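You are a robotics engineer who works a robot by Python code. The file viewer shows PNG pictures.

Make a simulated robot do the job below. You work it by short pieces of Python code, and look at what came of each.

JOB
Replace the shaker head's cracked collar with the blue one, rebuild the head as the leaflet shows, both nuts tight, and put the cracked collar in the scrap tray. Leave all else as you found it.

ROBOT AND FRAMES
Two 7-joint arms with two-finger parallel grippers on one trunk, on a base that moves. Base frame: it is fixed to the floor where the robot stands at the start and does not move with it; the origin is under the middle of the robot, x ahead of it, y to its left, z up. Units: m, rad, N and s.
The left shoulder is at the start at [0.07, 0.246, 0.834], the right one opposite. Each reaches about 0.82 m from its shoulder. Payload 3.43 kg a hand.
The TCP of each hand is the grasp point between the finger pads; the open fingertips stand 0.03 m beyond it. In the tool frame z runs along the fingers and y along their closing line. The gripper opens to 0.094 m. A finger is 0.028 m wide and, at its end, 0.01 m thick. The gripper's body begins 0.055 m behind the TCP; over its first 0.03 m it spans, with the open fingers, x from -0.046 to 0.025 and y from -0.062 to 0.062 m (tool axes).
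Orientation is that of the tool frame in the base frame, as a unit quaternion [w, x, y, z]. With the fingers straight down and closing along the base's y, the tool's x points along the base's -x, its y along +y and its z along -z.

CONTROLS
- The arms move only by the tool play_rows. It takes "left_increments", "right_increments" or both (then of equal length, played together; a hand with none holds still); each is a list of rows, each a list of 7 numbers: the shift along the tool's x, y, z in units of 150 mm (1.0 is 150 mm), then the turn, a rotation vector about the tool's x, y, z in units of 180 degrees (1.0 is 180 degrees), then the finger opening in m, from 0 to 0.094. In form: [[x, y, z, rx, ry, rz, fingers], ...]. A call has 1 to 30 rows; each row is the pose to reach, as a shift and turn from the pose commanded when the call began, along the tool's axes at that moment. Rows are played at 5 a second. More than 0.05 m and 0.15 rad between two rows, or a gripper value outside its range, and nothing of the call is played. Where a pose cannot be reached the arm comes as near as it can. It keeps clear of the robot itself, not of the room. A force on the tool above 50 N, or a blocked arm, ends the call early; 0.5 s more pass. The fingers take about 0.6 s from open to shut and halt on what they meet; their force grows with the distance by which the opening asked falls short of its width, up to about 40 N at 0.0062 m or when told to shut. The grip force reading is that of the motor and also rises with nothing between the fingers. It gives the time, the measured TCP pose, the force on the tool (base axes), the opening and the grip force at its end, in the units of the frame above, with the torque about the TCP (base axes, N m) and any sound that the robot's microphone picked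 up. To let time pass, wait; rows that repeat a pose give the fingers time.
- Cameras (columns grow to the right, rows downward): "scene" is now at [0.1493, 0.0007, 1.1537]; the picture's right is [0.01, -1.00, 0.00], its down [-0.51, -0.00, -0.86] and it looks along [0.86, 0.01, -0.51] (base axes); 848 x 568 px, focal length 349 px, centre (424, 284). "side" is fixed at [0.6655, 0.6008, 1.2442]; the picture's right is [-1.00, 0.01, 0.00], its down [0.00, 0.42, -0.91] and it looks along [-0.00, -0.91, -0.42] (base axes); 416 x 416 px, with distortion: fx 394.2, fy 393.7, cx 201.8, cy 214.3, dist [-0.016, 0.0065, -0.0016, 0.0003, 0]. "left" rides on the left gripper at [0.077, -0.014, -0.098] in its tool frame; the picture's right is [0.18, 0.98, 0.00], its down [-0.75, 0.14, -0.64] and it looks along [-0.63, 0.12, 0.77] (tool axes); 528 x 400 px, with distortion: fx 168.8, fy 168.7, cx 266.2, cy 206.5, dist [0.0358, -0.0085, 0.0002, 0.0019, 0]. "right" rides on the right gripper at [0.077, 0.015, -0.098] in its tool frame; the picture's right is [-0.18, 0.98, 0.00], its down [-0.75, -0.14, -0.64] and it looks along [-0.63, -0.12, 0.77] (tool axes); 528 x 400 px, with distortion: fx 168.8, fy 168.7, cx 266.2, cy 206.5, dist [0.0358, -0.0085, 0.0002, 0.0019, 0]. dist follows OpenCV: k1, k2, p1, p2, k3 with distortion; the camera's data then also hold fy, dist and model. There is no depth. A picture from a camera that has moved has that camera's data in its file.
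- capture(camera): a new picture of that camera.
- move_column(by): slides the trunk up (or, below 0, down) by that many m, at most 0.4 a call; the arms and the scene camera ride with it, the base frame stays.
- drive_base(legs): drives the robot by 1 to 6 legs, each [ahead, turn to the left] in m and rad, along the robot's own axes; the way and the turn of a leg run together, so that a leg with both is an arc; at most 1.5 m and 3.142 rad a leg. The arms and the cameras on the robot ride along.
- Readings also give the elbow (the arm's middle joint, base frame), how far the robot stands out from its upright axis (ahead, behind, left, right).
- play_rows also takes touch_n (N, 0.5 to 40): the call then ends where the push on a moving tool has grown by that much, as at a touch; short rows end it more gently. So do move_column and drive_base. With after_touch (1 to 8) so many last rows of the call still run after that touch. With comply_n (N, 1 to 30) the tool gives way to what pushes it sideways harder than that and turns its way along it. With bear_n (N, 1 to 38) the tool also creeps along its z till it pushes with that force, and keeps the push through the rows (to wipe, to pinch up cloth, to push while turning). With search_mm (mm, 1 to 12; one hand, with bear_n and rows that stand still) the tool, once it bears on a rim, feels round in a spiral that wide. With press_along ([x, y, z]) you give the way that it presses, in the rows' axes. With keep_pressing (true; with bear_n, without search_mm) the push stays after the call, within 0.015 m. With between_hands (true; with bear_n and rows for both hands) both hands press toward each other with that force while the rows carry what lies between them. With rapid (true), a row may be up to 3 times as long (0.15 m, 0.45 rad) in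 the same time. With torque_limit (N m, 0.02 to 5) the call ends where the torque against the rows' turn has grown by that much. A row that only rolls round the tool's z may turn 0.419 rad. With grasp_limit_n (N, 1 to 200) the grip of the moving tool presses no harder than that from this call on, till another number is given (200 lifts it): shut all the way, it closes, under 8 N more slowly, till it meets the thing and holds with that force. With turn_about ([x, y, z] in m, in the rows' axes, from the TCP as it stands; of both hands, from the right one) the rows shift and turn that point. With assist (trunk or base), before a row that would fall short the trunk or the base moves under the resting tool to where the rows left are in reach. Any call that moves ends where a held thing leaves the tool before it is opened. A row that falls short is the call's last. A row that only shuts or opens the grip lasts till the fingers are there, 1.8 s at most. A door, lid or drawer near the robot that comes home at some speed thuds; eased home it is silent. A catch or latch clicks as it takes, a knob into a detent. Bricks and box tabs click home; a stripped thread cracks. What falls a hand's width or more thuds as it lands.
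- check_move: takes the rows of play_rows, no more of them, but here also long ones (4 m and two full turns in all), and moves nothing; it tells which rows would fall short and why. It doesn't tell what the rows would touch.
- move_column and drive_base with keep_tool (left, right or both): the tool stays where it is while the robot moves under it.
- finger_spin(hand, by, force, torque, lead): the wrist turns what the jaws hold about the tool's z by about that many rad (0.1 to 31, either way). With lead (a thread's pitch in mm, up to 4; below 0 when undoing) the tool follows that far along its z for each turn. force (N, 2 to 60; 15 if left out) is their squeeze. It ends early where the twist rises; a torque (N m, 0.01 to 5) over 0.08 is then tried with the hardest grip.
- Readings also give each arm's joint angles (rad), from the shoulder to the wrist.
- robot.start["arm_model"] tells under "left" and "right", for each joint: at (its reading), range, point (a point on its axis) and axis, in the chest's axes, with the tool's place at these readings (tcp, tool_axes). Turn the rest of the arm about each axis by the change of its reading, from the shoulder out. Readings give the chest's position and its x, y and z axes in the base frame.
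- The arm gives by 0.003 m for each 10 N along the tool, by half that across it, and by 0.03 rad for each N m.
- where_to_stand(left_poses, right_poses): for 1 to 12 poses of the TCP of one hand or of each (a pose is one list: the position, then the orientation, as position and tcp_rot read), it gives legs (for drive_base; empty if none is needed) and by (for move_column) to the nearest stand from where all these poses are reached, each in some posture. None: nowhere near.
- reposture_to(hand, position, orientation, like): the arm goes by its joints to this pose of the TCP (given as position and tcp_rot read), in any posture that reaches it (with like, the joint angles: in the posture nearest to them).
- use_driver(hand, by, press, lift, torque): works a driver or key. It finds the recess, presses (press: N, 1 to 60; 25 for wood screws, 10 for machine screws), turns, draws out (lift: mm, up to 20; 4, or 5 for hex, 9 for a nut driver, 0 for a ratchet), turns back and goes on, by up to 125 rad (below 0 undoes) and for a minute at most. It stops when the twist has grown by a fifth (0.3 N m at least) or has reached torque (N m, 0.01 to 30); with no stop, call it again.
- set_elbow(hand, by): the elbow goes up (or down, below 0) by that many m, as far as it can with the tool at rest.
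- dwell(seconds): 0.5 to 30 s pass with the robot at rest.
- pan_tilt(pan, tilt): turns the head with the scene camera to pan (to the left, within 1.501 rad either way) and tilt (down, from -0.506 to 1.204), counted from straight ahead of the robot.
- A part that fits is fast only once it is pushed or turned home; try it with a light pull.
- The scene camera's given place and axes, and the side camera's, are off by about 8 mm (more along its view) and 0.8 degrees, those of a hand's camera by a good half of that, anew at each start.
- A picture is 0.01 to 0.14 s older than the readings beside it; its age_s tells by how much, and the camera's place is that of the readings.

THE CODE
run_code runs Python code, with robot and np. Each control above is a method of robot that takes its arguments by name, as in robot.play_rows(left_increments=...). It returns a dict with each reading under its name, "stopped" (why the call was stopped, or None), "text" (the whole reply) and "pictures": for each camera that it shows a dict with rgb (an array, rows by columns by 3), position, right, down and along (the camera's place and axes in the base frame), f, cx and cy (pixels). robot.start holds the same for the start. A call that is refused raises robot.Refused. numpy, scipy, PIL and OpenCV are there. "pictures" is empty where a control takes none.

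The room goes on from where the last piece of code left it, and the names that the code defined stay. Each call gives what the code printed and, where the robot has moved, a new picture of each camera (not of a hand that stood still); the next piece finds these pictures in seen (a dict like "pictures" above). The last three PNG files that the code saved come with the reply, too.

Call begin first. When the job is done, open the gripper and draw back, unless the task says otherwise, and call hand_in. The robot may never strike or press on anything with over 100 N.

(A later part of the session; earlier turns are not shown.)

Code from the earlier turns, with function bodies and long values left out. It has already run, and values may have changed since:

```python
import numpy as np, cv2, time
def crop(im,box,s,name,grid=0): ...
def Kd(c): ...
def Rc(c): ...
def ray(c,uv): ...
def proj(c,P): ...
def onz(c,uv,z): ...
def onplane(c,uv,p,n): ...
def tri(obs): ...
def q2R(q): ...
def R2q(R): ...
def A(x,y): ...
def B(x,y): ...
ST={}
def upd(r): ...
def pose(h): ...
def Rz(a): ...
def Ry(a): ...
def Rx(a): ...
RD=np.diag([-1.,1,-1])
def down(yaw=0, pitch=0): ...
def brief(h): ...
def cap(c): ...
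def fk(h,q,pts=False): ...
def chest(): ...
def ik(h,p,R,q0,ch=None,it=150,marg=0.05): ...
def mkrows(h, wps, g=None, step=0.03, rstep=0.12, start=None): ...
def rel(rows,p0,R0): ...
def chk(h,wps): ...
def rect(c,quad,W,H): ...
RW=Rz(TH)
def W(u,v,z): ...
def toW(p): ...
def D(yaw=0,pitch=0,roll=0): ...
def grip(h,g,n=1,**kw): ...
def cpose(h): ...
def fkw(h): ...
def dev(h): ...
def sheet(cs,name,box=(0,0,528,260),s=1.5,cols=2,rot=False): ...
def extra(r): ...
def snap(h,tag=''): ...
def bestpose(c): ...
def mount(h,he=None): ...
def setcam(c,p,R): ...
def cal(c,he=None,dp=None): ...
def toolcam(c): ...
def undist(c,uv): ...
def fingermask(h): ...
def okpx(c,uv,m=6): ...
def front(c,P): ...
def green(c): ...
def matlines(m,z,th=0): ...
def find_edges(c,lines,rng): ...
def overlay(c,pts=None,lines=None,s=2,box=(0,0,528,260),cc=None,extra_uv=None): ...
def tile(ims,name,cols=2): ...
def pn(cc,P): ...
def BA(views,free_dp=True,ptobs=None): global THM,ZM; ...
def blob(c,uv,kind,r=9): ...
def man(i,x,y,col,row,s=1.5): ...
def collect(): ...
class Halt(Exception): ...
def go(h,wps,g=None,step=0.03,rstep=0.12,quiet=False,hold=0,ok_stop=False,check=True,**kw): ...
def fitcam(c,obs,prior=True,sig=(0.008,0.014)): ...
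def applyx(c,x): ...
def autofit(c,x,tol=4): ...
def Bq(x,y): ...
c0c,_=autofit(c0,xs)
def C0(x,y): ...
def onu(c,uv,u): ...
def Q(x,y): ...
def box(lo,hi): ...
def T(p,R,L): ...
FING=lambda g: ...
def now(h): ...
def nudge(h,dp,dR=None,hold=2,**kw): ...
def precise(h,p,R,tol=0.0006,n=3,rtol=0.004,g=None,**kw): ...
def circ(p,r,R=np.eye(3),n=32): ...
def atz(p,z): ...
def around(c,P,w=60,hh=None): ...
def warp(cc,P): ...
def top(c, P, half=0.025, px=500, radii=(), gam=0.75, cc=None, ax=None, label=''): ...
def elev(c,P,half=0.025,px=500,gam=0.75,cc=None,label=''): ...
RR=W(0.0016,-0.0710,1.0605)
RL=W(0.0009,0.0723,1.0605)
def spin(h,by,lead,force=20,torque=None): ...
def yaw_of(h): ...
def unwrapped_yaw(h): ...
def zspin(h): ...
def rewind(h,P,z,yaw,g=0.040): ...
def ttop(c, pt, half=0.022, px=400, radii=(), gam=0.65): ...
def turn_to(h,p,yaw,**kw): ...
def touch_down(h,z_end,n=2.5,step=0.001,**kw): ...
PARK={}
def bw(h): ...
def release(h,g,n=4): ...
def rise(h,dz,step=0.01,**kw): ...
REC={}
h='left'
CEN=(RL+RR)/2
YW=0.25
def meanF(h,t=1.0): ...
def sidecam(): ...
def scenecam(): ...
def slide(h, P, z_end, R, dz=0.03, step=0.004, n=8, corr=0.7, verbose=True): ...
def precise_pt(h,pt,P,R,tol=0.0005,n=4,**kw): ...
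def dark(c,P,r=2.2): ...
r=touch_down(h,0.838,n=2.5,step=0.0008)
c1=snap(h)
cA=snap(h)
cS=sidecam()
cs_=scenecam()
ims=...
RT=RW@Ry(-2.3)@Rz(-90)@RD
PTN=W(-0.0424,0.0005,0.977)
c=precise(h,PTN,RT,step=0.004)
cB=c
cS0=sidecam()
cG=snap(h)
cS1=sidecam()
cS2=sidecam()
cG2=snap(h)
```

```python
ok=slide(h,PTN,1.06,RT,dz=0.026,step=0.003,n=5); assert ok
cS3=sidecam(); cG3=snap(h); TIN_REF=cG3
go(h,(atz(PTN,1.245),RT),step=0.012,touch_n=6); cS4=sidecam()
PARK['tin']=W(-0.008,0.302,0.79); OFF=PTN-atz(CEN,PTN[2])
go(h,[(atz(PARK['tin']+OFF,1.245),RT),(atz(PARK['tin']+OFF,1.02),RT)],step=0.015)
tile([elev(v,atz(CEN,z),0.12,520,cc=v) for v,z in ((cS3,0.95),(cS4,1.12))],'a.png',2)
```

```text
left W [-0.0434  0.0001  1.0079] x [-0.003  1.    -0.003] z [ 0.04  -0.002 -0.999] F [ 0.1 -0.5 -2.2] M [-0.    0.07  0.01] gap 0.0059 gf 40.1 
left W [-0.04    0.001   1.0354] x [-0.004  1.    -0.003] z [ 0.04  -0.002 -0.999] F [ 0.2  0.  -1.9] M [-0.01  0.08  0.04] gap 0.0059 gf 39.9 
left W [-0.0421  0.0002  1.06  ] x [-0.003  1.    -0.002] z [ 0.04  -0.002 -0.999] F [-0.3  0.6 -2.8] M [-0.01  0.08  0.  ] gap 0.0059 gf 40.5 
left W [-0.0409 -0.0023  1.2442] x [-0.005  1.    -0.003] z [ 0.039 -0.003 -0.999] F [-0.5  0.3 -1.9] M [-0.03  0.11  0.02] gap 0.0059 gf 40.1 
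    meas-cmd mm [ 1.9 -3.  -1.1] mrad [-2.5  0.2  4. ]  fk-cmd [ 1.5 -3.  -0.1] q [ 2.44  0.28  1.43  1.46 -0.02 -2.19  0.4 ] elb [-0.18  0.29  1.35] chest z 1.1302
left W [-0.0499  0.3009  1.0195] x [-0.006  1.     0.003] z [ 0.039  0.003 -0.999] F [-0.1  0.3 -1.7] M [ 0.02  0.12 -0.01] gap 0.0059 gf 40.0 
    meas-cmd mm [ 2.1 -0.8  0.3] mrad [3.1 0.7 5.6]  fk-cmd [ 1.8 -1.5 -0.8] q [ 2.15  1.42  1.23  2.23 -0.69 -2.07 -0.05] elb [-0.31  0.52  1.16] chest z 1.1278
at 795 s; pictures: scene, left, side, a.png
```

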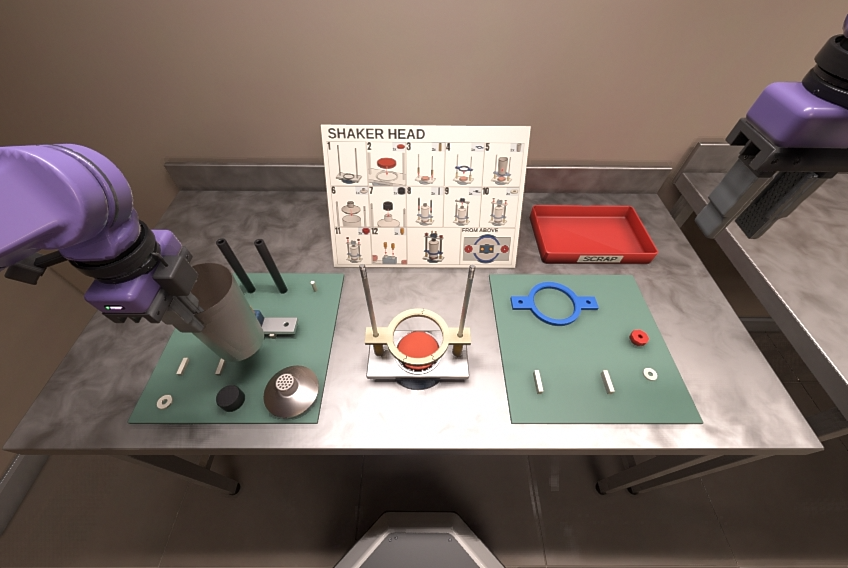

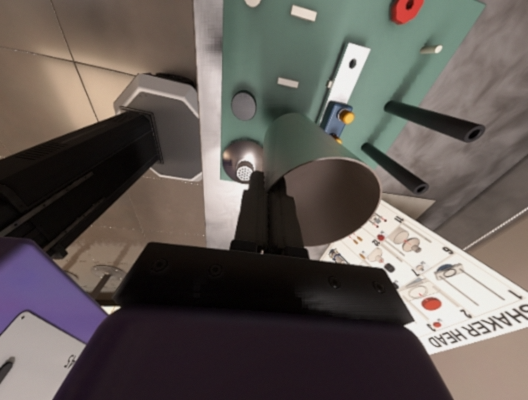

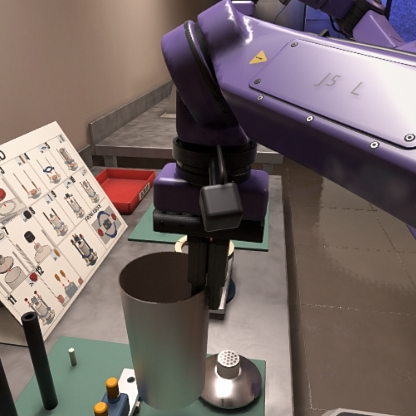

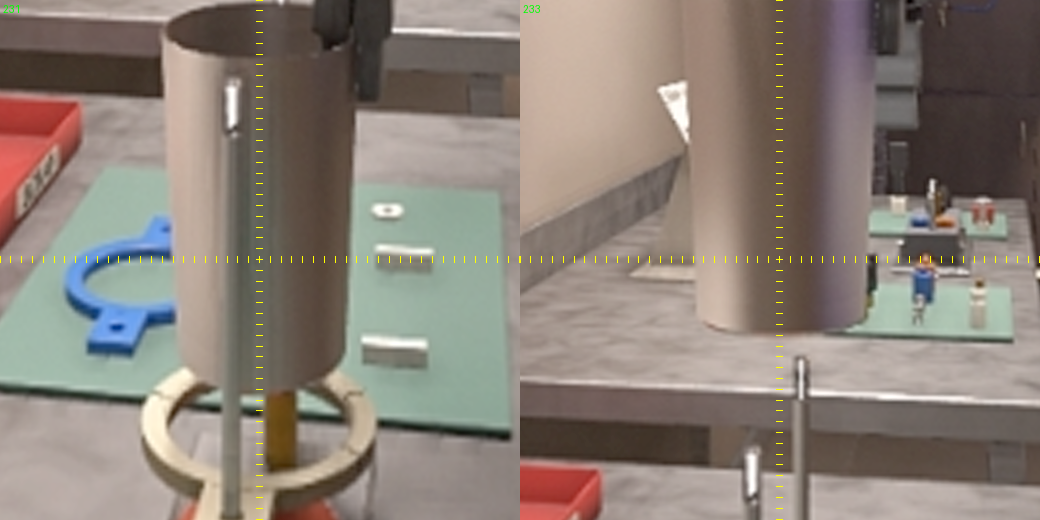

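```python
PP=PARK['tin']+OFF
go(h,(atz(PP,0.965),RT),step=0.005,touch_n=3,quiet=True)
c=precise(h,atz(PP,0.950),RT,step=0.004)
r=touch_down(h,0.928,n=3.5,step=0.0008); assert r['stopped']
F=meanF(h); print(F)
if F[2]<-1: nudge(h,[0,0,-0.0008]); print(meanF(h))
c=snap(h); REC['tin']=bestpose(c); print(toW(REC['tin'][0])); TIN_PARK_REF=c
assert REC['tin'][0][2]<0.944
release(h,0.022); c1=snap(h)
rise(h,0.05,step=0.005,touch_n=3); c2=snap(h)
zr=REC['tin'][0][2]-0.0035
tile([top(v,atz(PARK['tin'],zr),0.06,520,(0.0455,)) for v in (c,c1,c2)],'a.png',3)
go(h,[(W(-0.02,0.32,1.15),D(-60)),(W(0.0,0.32,1.18),D(0))],quiet=True)
```

```text
left at [-0.0516  0.3022  0.9489] err mm [ 0.   0.4 -1.1] mrad [-4.9 -0.8 -1.8] F [ 1.2 -0.2 -2.4]
   >> stopped in row 15 (left hand): the force on the tool changed by as much as was asked; the commanded pose now lies on the row's line, as far along as the tool got
left W [-0.0518  0.3033  0.9406] x [ 0.003  1.    -0.005] z [ 0.041 -0.005 -0.999] F [ 0.7 -0.4 -2.6] M [0.02 0.11 0.04] gap 0.0059 gf 39.8 | STOP
[ 0.0657 -0.0297 -1.89  ]
[-0.3653 -0.3037  2.4   ]
[-0.0514  0.3036  0.9408]
left W [-0.0504  0.3042  0.9391] x [ 0.003  1.    -0.004] z [ 0.043 -0.004 -0.999] F [-0.   0.3  0.5] M [-0.02  0.03 -0.01] gap 0.0215 gf 0.0
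at 815 s; pictures: scene, left, side, a.png
```

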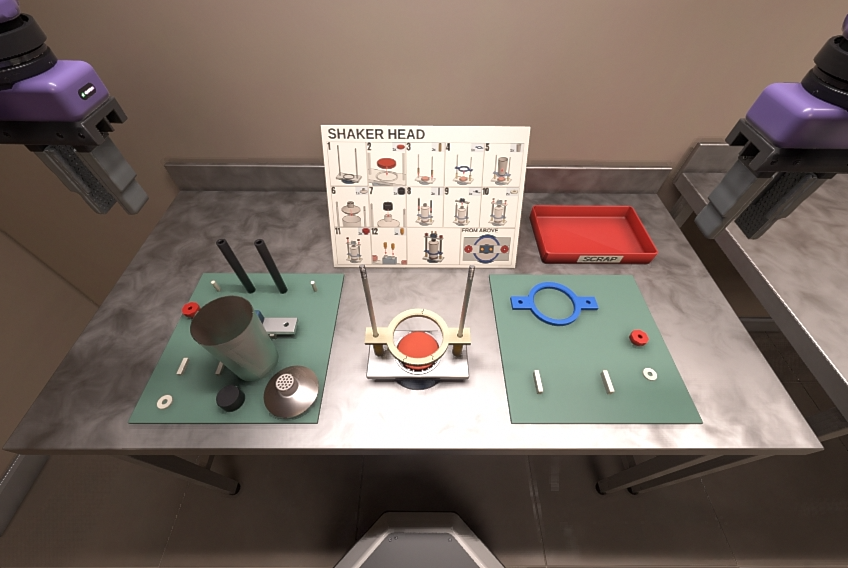

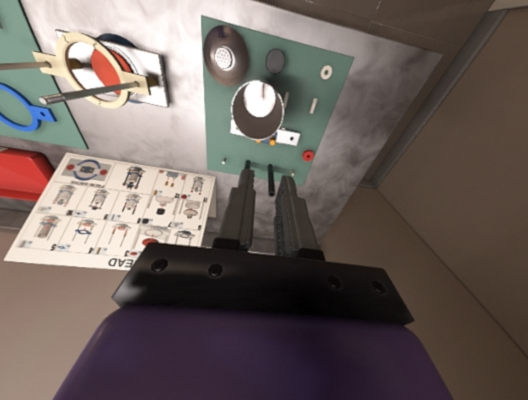

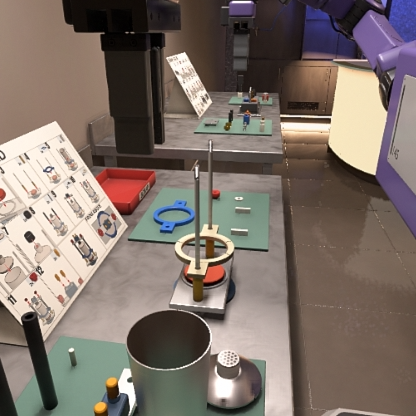

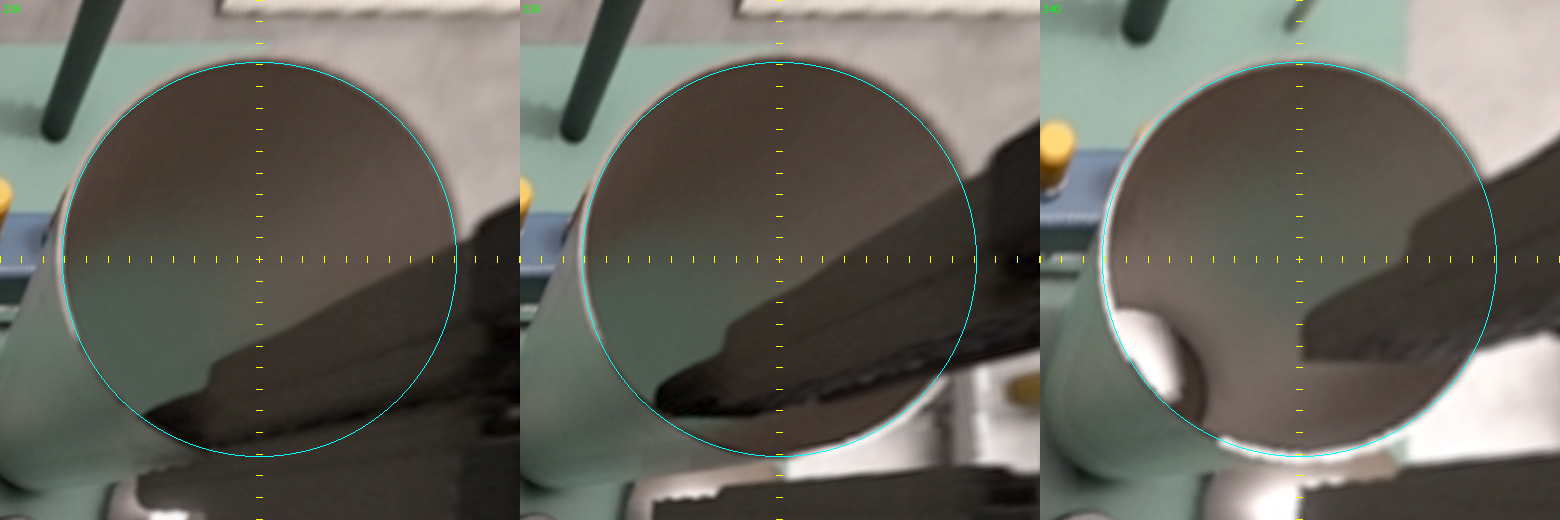

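```python
h='right'
RC=D(90+YW); RG=0.0473
PCO=atz(CEN,0)+RW@Rz(YW)@np.array([-RG,0,0])
def armpts(h,q=None):
    tp,TR,P,Ax=fk(h,ST[h+'_joint angles'] if q is None else q,True); cp,cR=chest(); return [cR@p+cp for p in P]
def segd(a,b,c,d):
    t=np.linspace(0,1,60)[:,None]; A=a+t*(b-a); B=c+t*(d-c); return np.linalg.norm(A[:,None]-B[None],axis=2).min()
def clear(h,q=None):
    P=armpts(h,q); return [round(segd(P[3],P[5],atz(r,0.82),atz(r,1.0575)),3) for r in(RL,RR)], toW(P[3]).round(2), toW(P[5]).round(3)
go(h,[(W(-0.03,-0.2,1.16),D(60)),(atz(PCO,1.13),RC)],g=0.028,quiet=True,hold=2); cA=snap(h)
go(h,[(atz(PCO,1.02),RC)],step=0.012,touch_n=4,hold=2); cB=snap(h)
print(clear(h))
q,e,m=ik(h,atz(PCO,0.895),RC,ST[h+'_joint angles'],it=15); print(q,e,clear(h,q))
r=upd(robot.set_elbow(hand=h,by=0.10)); extra(r); dev(h); print(clear(h))
q,e,m=ik(h,atz(PCO,0.895),RC,ST[h+'_joint angles'],it=15); print(q,e,clear(h,q))
tile([top(v,atz(CEN,0.8765),0.1,700,(0.043,0.054)) for v in (cA,cB)],'a.png',2)
```

```text
right W [-0.0429  0.0021  1.0216] x [-0.001 -1.    -0.001] z [ 0.     0.001 -1.   ] F [-0.  -0.4  0.1] M [0. 0. 0.] gap 0.0279 gf 0.1 
    meas-cmd mm [3.4 1.5 1.4] mrad [ 1.5 -1.3 -6. ]  fk-cmd [2.5 1.9 2.1] q [ 1.98  0.36  1.42  1.85 -0.66 -1.76  0.41] elb [-0.11 -0.32  1.24] chest z 1.129
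([np.float64(0.176), np.float64(0.17)], array([-0.11, -0.33,  1.24]), array([-0.043,  0.002,  1.212]))
[ 1.7452  0.3375  1.2865  1.8908 -1.0241 -1.5555  0.3967] 3.240879910511638e-16 ([np.float64(0.09), np.float64(0.072)], array([-0.09, -0.32,  1.17]), array([-0.046,  0.   ,  1.085]))
    meas-cmd mm [2.  1.6 1.5] mrad [ 1.5 -1.3 -6. ]  fk-cmd [2.8 2.2 1. ] q [ 2.41  0.2   1.01  1.85 -0.41 -1.34  0.03] elb [-0.17 -0.29  1.33] chest z 1.1284
([np.float64(0.174), np.float64(0.176)], array([-0.17, -0.28,  1.33]), array([-0.043,  0.002,  1.211]))
[ 2.214   0.0883  0.8666  1.8925 -0.7241 -1.0198  0.044 ] 2.691641520675814e-16 ([np.float64(0.09), np.float64(0.086)], array([-0.13, -0.25,  1.29]), array([-0.046,  0.   ,  1.085]))
at 825 s; pictures: scene, right, side, a.png
```

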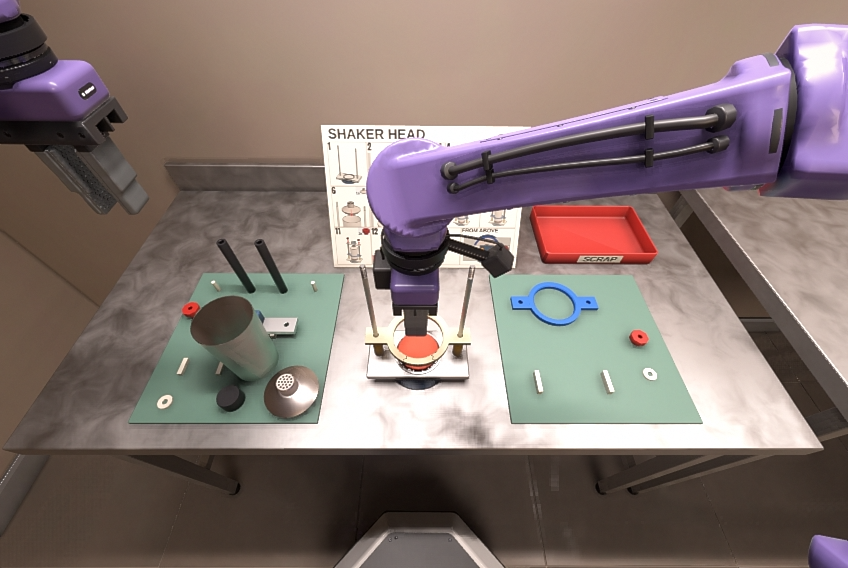

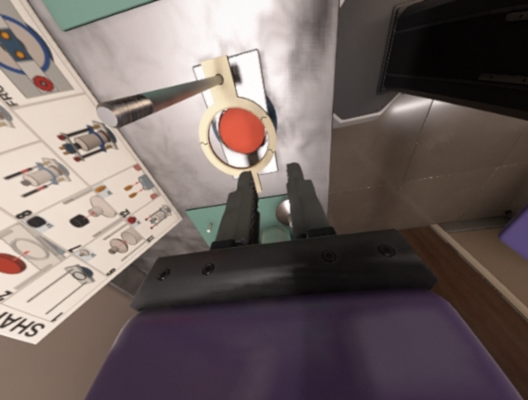

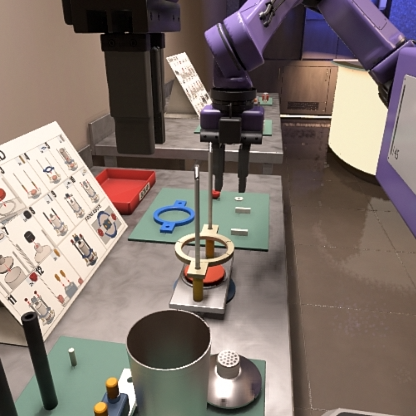

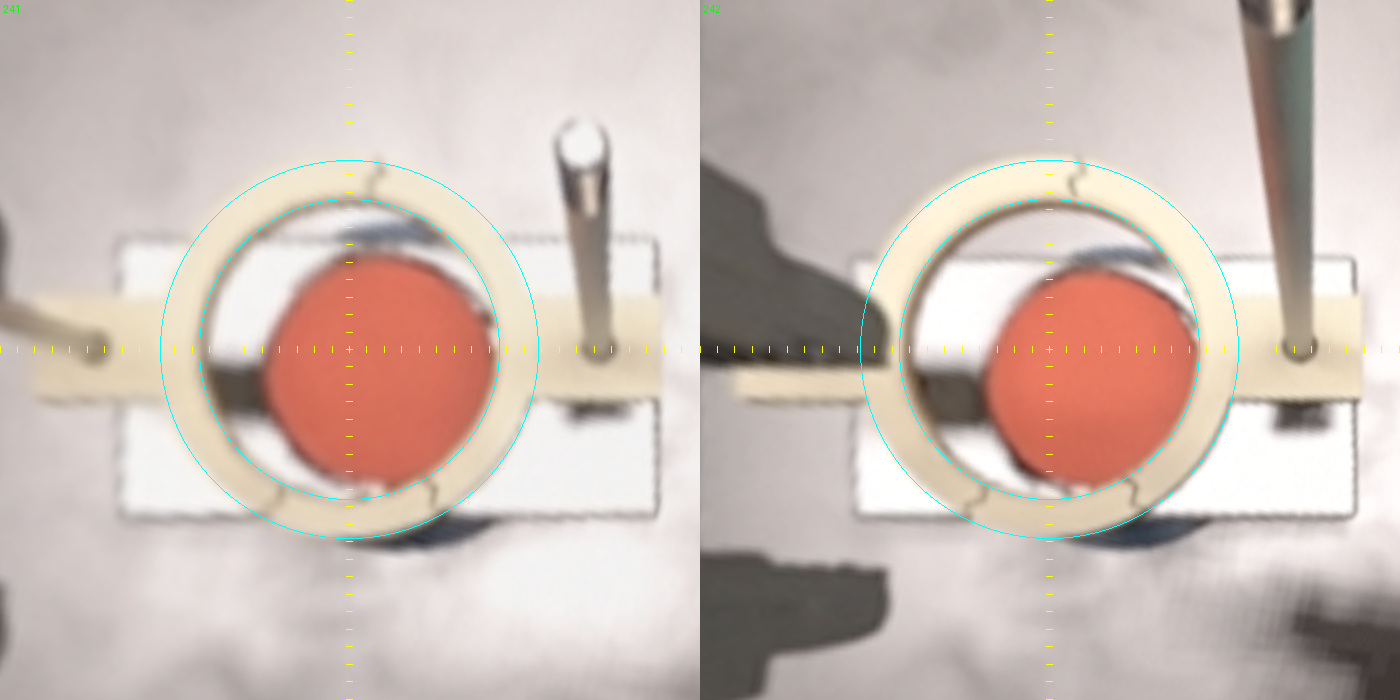

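```python
c=precise(h,atz(PCO,1.0),RC,step=0.008)
ok=slide(h,PCO,0.93,RC,dz=0.035,step=0.005,n=3); assert ok
print(clear(h))
cS=sidecam(); cL=snap('left')
tile([crop(cS,(150,60,300,320),3,None),crop(cL,(0,0,260,260),3,None)],'a.png',2)
```

```text
right at [-0.0464  0.001   1.    ] err mm [-0.4  0.6 -0. ] mrad [-7.3  1.   3.2] F [0.  0.6 0.3]
right W [-0.0474 -0.0016  0.9634] x [ 0.001 -1.    -0.001] z [-0.003  0.001 -1.   ] F [ 0.2 -0.9  0.4] M [-0.01 -0.01  0.01] gap 0.0279 gf 0.1 
right W [-0.0442  0.0013  0.9308] x [-0.001 -1.    -0.002] z [-0.002  0.002 -1.   ] F [-0.4  0.2  0.1] M [ 0.   -0.01  0.01] gap 0.0279 gf 0.1 
([np.float64(0.106), np.float64(0.107)], array([-0.14, -0.26,  1.31]), array([-0.045,  0.002,  1.121]))
at 832 s; pictures: scene, right, side, a.png
```

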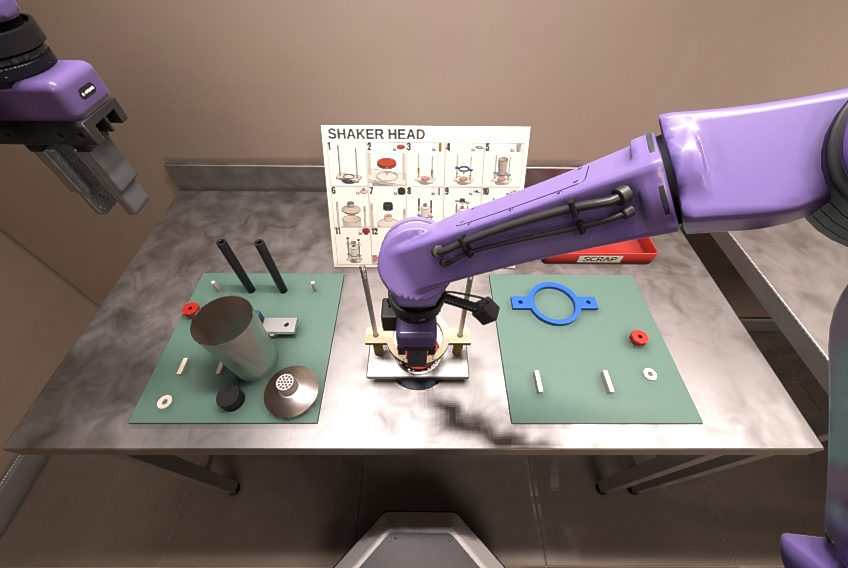

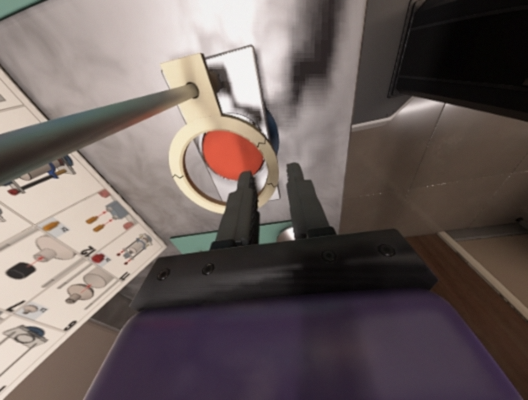

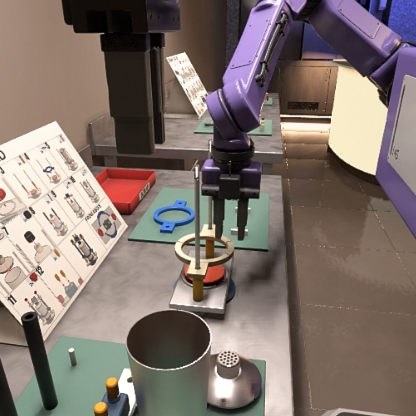

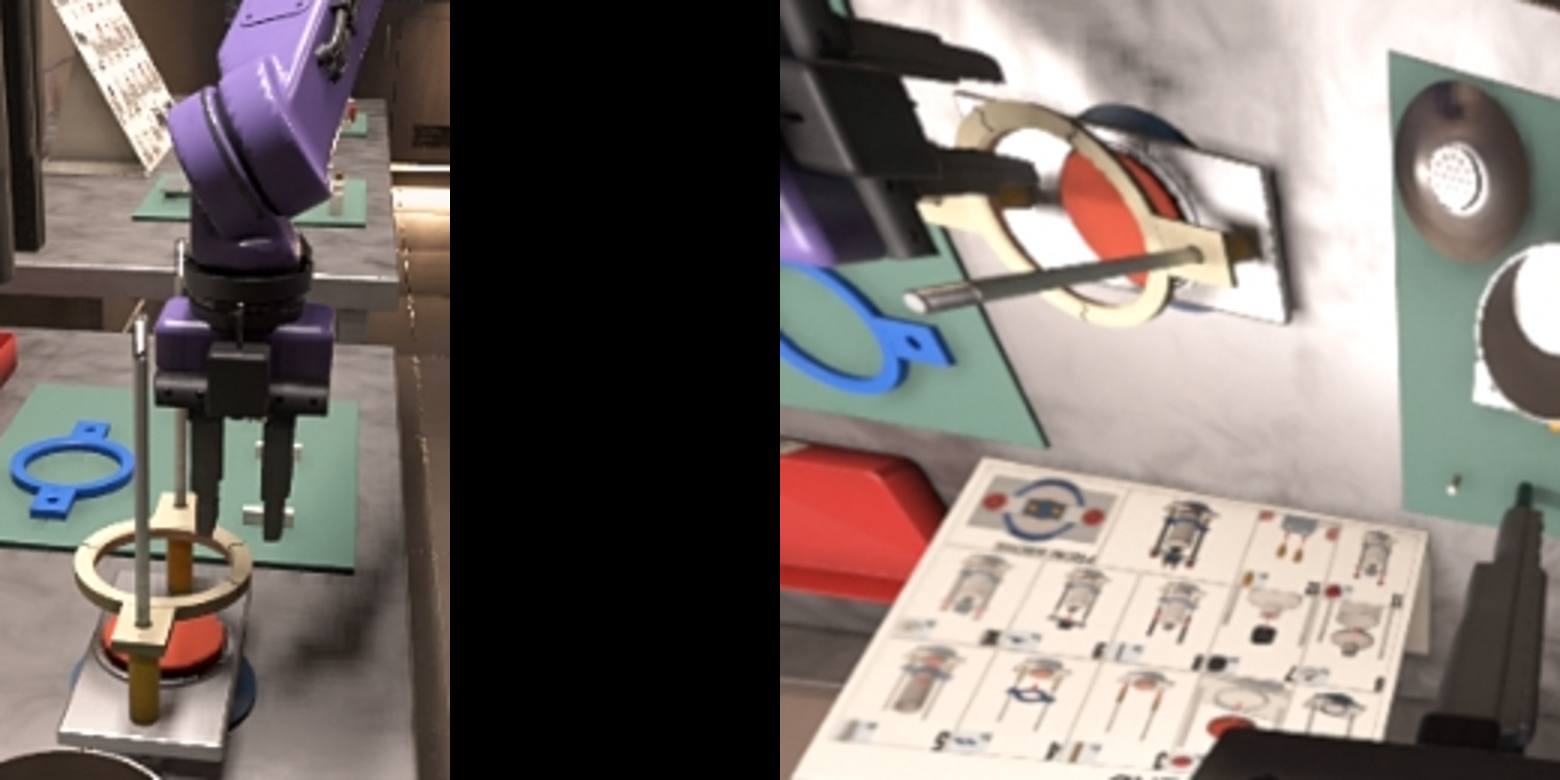

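```python
ok=slide(h,PCO,0.903,RC,dz=0.035,step=0.003,n=3); assert ok
c=precise(h,atz(PCO,0.895),RC,step=0.003,n=4); cB=c
print(clear(h))
go(h,(cpose(h)[0],None),g=0.018,hold=3,check=False)
grip(h,0.0,n=2,grasp_limit_n=40)
print(meanF(h))
cG=snap(h); REC['col_on']=bestpose(cG); print(toW(REC['col_on'][0]))
rise(h,0.008,step=0.001,touch_n=6,hold=2); bw(h); print(meanF(h))
cG2=snap(h); cS=sidecam()
ZC=0.0185
tile([ttop(v,(0,-RG,ZC),0.1,700,(0.043,0.054)) for v in(cG,cG2)]+[crop(cS,(150,180,270,320),5,None)],'a.png',2)
```

```text
right W [-0.0463 -0.0006  0.903 ] x [-0.001 -1.    -0.002] z [-0.001  0.002 -1.   ] F [-0.4 -1.3 -0.3] M [-0.03  0.   -0.01] gap 0.0279 gf 0.1 
right at [-0.0464  0.0002  0.895 ] err mm [-0.4 -0.2  0. ] mrad [1.5 0.8 3.3] F [0.5 0.1 0.3]
([np.float64(0.091), np.float64(0.088)], array([-0.13, -0.25,  1.29]), array([-0.047,  0.   ,  1.085]))
right W [-0.0465  0.0008  0.8937] x [-0.001 -1.    -0.002] z [-0.002  0.002 -1.   ] F [ 1.2 -0.9 -0.9] M [ 0.01 -0.04  0.  ] gap 0.019 gf 0.1 
    meas-cmd mm [ 3.4  1.4 -0.1] mrad [ 5.  -1.4 -8. ]  fk-cmd [2.  2.2 1.2] q [ 2.23  0.08  0.86  1.89 -0.71 -1.    0.03] elb [-0.13 -0.25  1.29] chest z 1.1285
right W [-0.0457 -0.0003  0.8947] x [ 0.001 -1.    -0.   ] z [-0.  0. -1.] F [ 0.1 -0.8  0.6] M [-0.08 -0.03  0.03] gap 0.0123 gf 39.5 
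[-0.1806  0.2336  0.54  ]
[-0.0453 -0.0003  0.8946]
right W [-0.0452 -0.0001  0.9026] x [ 0.002 -1.    -0.002] z [-0.003  0.002 -1.   ] F [-0.3  2.3 -0.5] M [0.04 0.09 0.11] gap 0.0123 gf 40.3 
[-0.0326  1.7887 -1.13  ]
at 845 s; pictures: scene, right, side, a.png
```

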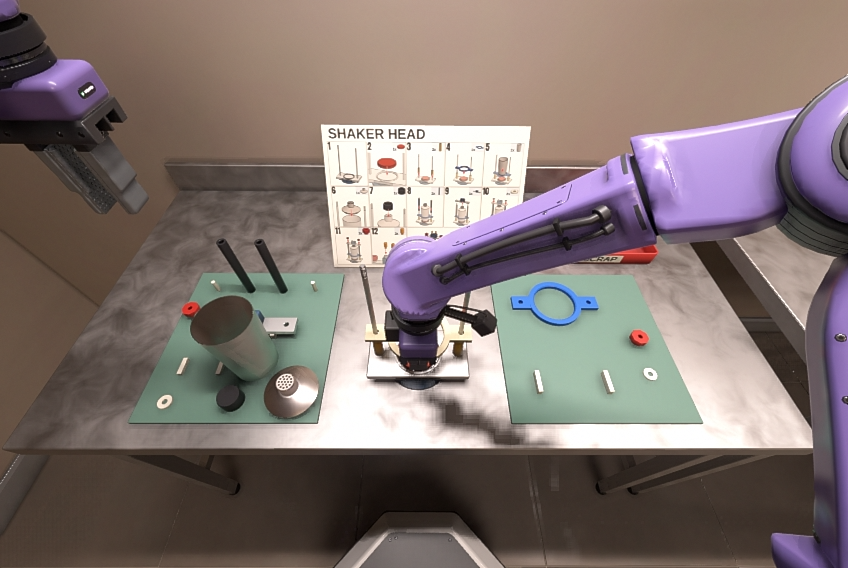

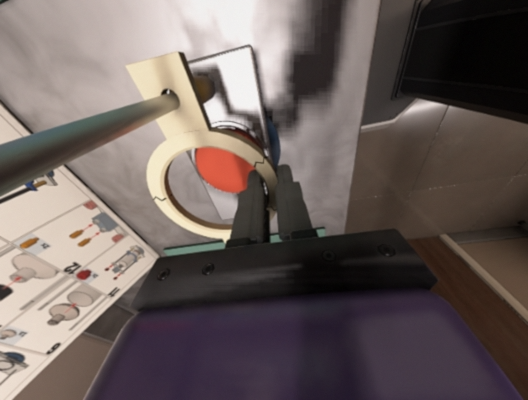

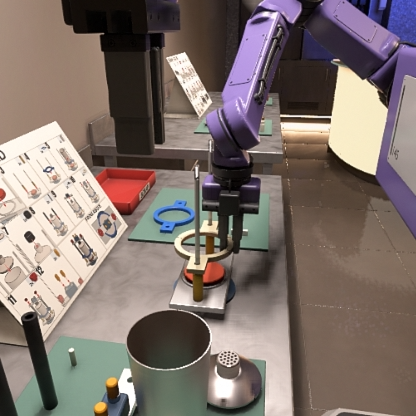

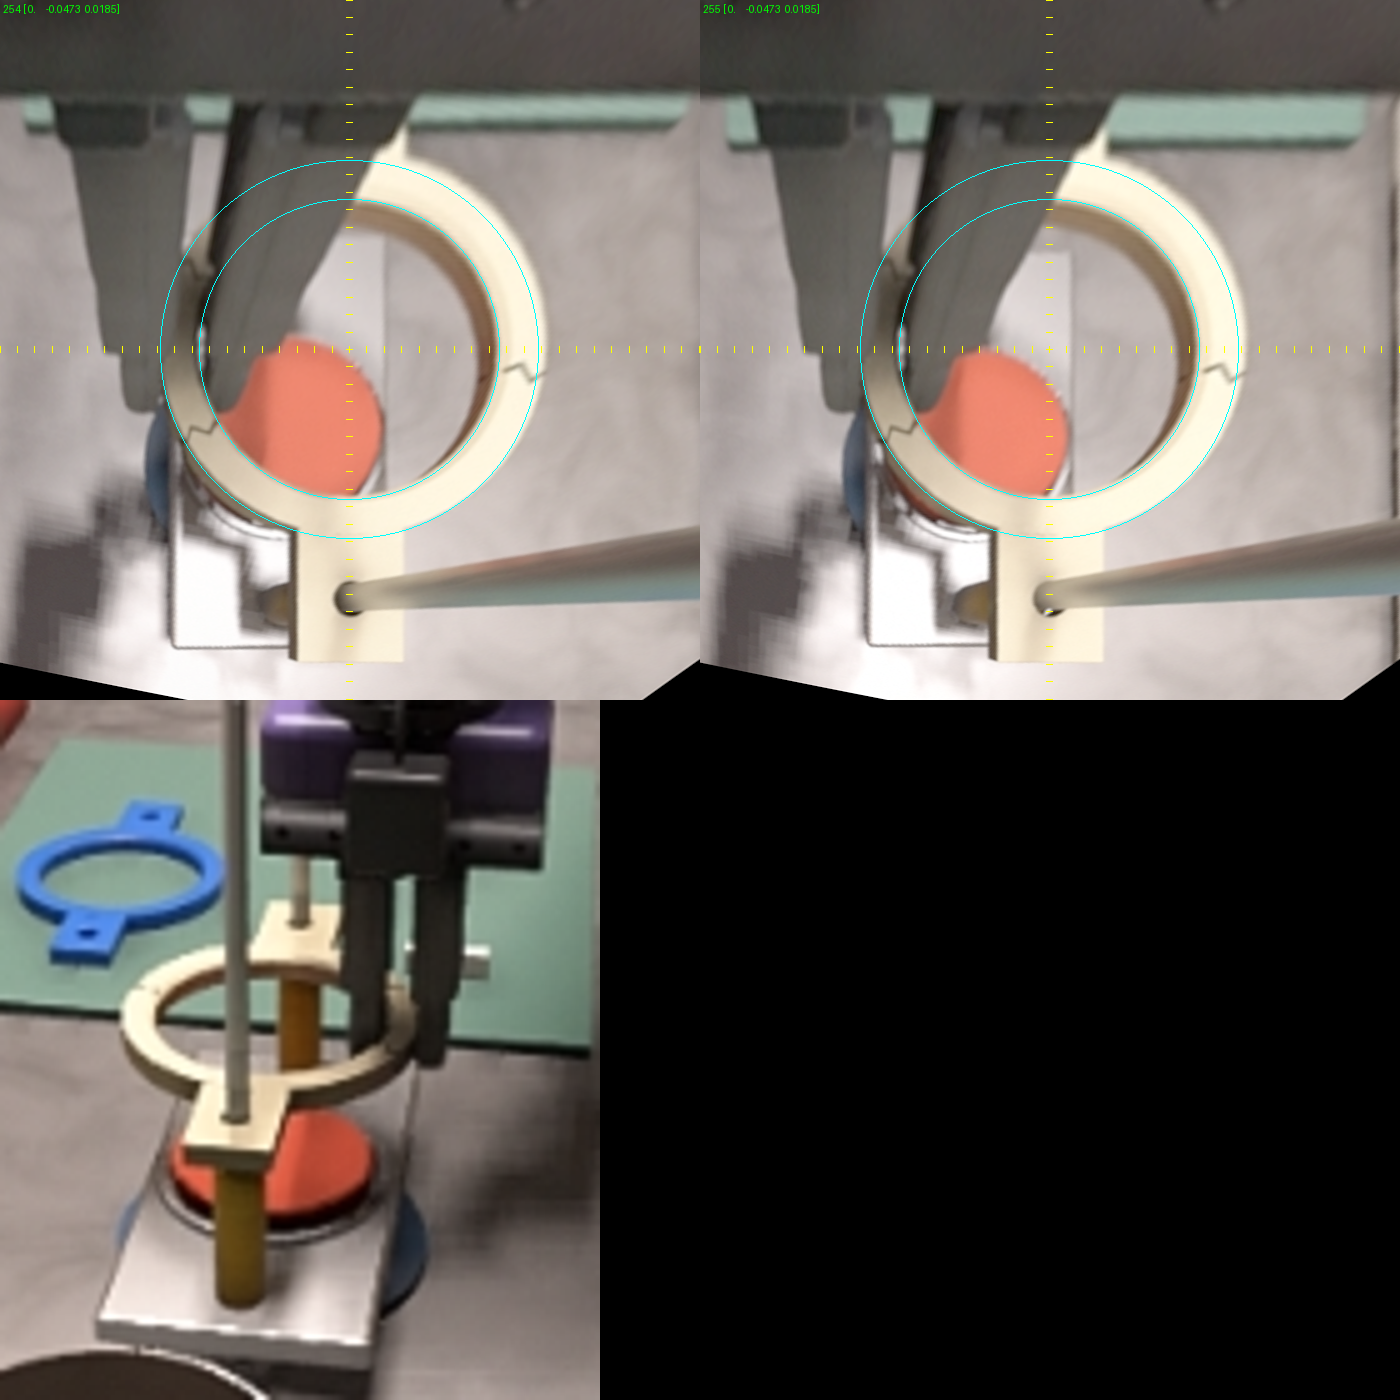

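```python
def Fh(h):
    F=ST.get(h+'_mean force') if h+'_mean force' in LAST else None
    return RW.T@np.array(F if F is not None else ST[h+'_ft_force'])
_upd=upd
LAST={}
def upd(r):
    LAST.clear(); LAST.update({k:1 for k in r}); return _upd(r)
def slidef(h,P,z_end,R,dz=0.015,step=0.002,n=6,verbose=True):
    while True:
        p,Rm=cpose(h); pm,_=now(h); rem=z_end-pm[2]
        if abs(rem)<0.0012: break
        F=Fh(h); F[2]=0
        e=np.array(P)-pm; e[2]=0; e=np.clip(e*0.4,-0.0006,0.0006)
        if np.abs(F).max()>1.2: e=RW@np.clip(F*0.0003,-0.001,0.001)
        d=np.clip(rem,-dz,dz)
        r=go(h,(p+e+[0,0,d],R),step=step,touch_n=n,quiet=True,hold=3,check=False,ok_stop=True)
        if verbose or r['stopped']: bw(h)
        if r['stopped']: return False
        if abs(rem)<=dz: break
    return True
PC2=REC['col_on'][0]+RW@[-0.0004,0.0004,0]
ok=slidef(h,PC2,1.07,RC); print(ok)
cG3=snap(h); cS=sidecam()
tile([ttop(cG3,(0,-RG,ZC),0.1,700,(0.043,0.054)),crop(cS,(150,100,270,240),5,None)],'a.png',2)
```

```text
right W [-0.0462 -0.0001  0.9185] x [-0.    -1.    -0.001] z [-0.002  0.001 -1.   ] F [ 0.5  0.6 -1.1] M [-0.    0.02  0.01] gap 0.0123 gf 39.6 
right W [-0.045  -0.0001  0.9338] x [-0.    -1.    -0.001] z [ 0.005  0.001 -1.   ] F [-0.5  0.5 -0.3] M [0.03 0.05 0.01] gap 0.0123 gf 40.0 
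right W [-0.0464  0.0003  0.9469] x [-0.    -1.    -0.001] z [ 0.005  0.001 -1.   ] F [-0.   0.7 -0.5] M [ 0.02  0.1  -0.04] gap 0.0123 gf 40.0 
right W [-0.0448  0.0001  0.9625] x [ 0.001 -1.    -0.001] z [ 0.004  0.001 -1.   ] F [-1.4 -1.1 -0.8] M [-0.02  0.09  0.05] gap 0.0123 gf 39.6 
right W [-0.0451  0.0014  0.9782] x [-0.003 -1.    -0.002] z [ 0.007  0.002 -1.   ] F [-0.1 -0.  -0.5] M [0.01 0.02 0.  ] gap 0.0123 gf 40.0 
right W [-0.0457 -0.0001  0.9918] x [-0.003 -1.    -0.002] z [ 0.006  0.002 -1.   ] F [-0.2 -0.  -1. ] M [0.05 0.04 0.  ] gap 0.0123 gf 40.1 
right W [-0.0454 -0.      1.0067] x [ 0.001 -1.    -0.001] z [ 0.004  0.001 -1.   ] F [-0.5  3.  -0.5] M [0.03 0.07 0.04] gap 0.0123 gf 39.6 
right W [-0.046   0.0005  1.023 ] x [ 0.002 -1.    -0.002] z [ 0.005  0.002 -1.   ] F [ 1.9 -0.1 -1.3] M [0.06 0.02 0.11] gap 0.0123 gf 39.9 
right W [-0.045   0.0004  1.0386] x [-0.002 -1.    -0.002] z [ 0.004  0.002 -1.   ] F [ 0.4  0.2 -0.8] M [-0.02  0.05  0.01] gap 0.0123 gf 40.0 
right W [-0.0462  0.0005  1.0529] x [-0.001 -1.    -0.002] z [ 0.005  0.002 -1.   ] F [-0.5  0.5 -0.6] M [0.   0.03 0.03] gap 0.0123 gf 39.4 
right W [-0.0465 -0.0003  1.0691] x [ 0.002 -1.    -0.   ] z [ 0.005  0.    -1.   ] F [-1.4  2.2 -1.1] M [0.04 0.11 0.07] gap 0.0123 gf 39.9 
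True
at 872 s; pictures: scene, right, side, a.png
```

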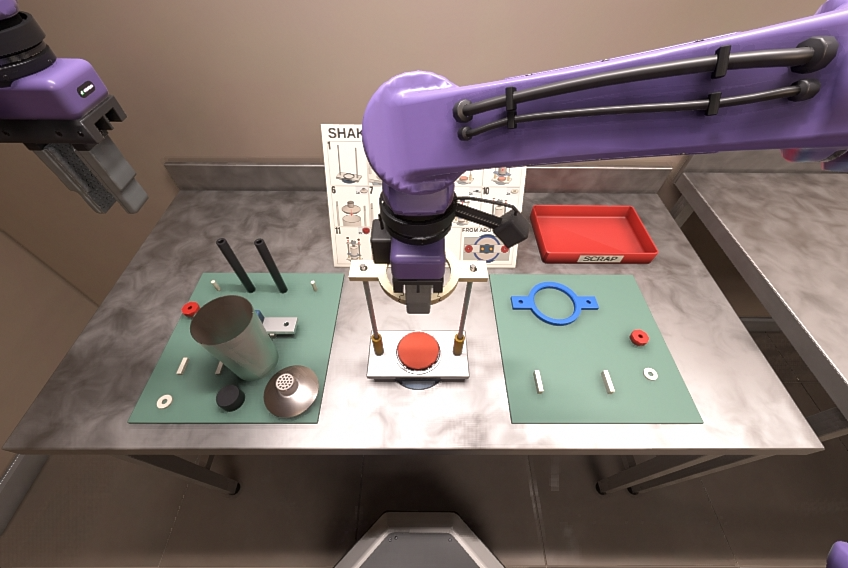

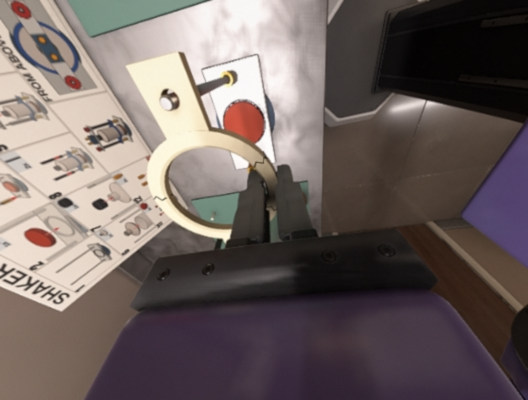

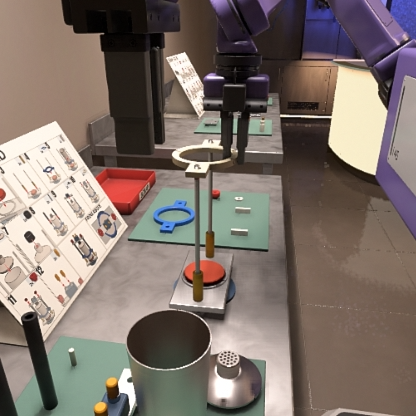

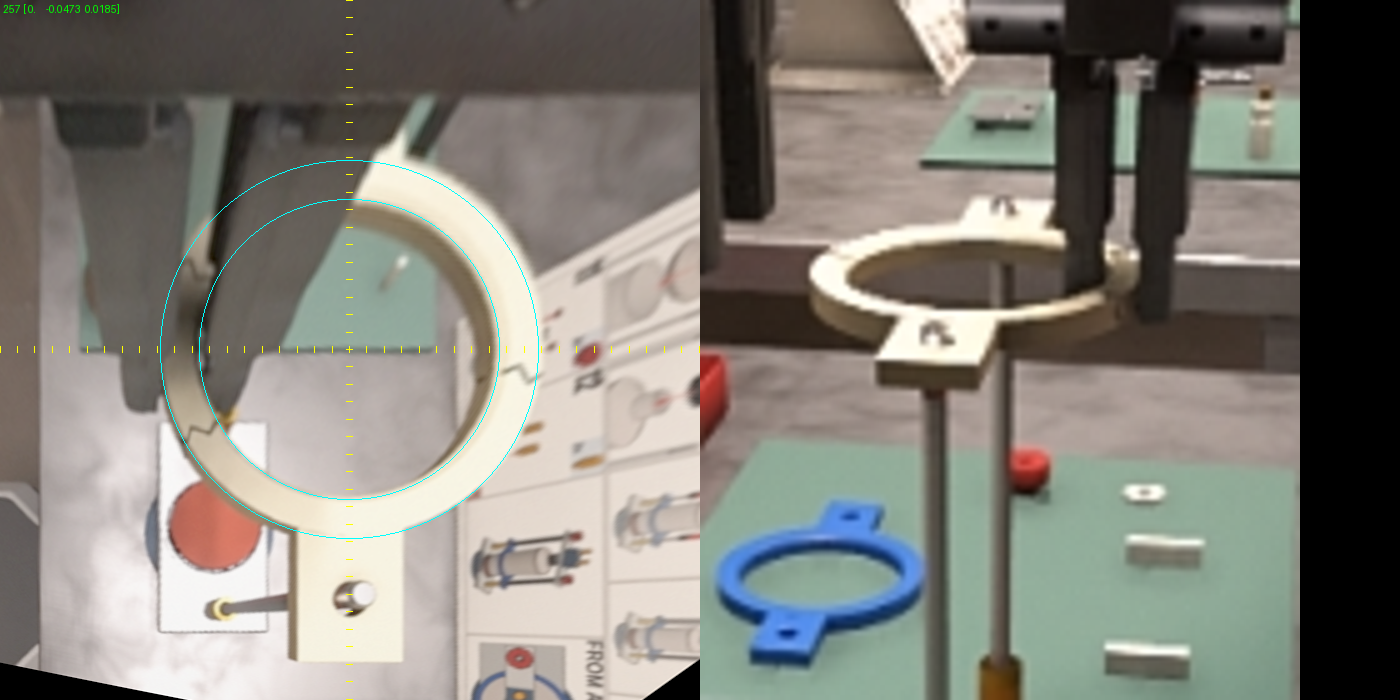

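```python
ok=slidef(h,PC2,1.076,RC,step=0.0015); cF=snap(h); cSF=sidecam(); csF=scenecam(); print(toW(bestpose(cF)[0]))
ok=slidef(h,PC2,1.089,RC,step=0.0015); cF2=snap(h); cSF2=sidecam(); csF2=scenecam(); print(toW(bestpose(cF2)[0]))
rise(h,0.04); cF3=snap(h); COL_REF=cF3
ims=[ttop(v,(0.0716,-RG,ZC),0.02,400,(0.005,)) for v in(cG,cF,cF2,cF3)]
ims+=[elev(v,atz(RL,1.06),0.025,400,cc=v) for v in(cSF,cSF2,csF,csF2)]
tile(ims,'a.png',4)
PARK['old']=W(-0.048,-0.2793,0.803)
PO=PARK['old']+RW@[-RG,0,0]
print(chk(h,[(W(-0.04,-0.28,1.13),RC),(W(-0.06,-0.28,0.95),RC),(atz(PO,0.83),RC)]))
```

```text
right W [-0.0462 -0.0006  1.074 ] x [-0.    -1.    -0.002] z [ 0.005  0.002 -1.   ] F [-0.9  0.5 -0.6] M [0.03 0.02 0.01] gap 0.0123 gf 40.3 
[-0.0463 -0.0006  1.0743]
right W [-0.0469 -0.0004  1.0893] x [-0.001 -1.    -0.003] z [ 0.006  0.003 -1.   ] F [-0.2  0.1 -0.1] M [ 0.02 -0.01  0.02] gap 0.0123 gf 40.1 
[-0.0466 -0.0006  1.0892]
every row is in reach
at 878 s; pictures: scene, right, side, a.png
```

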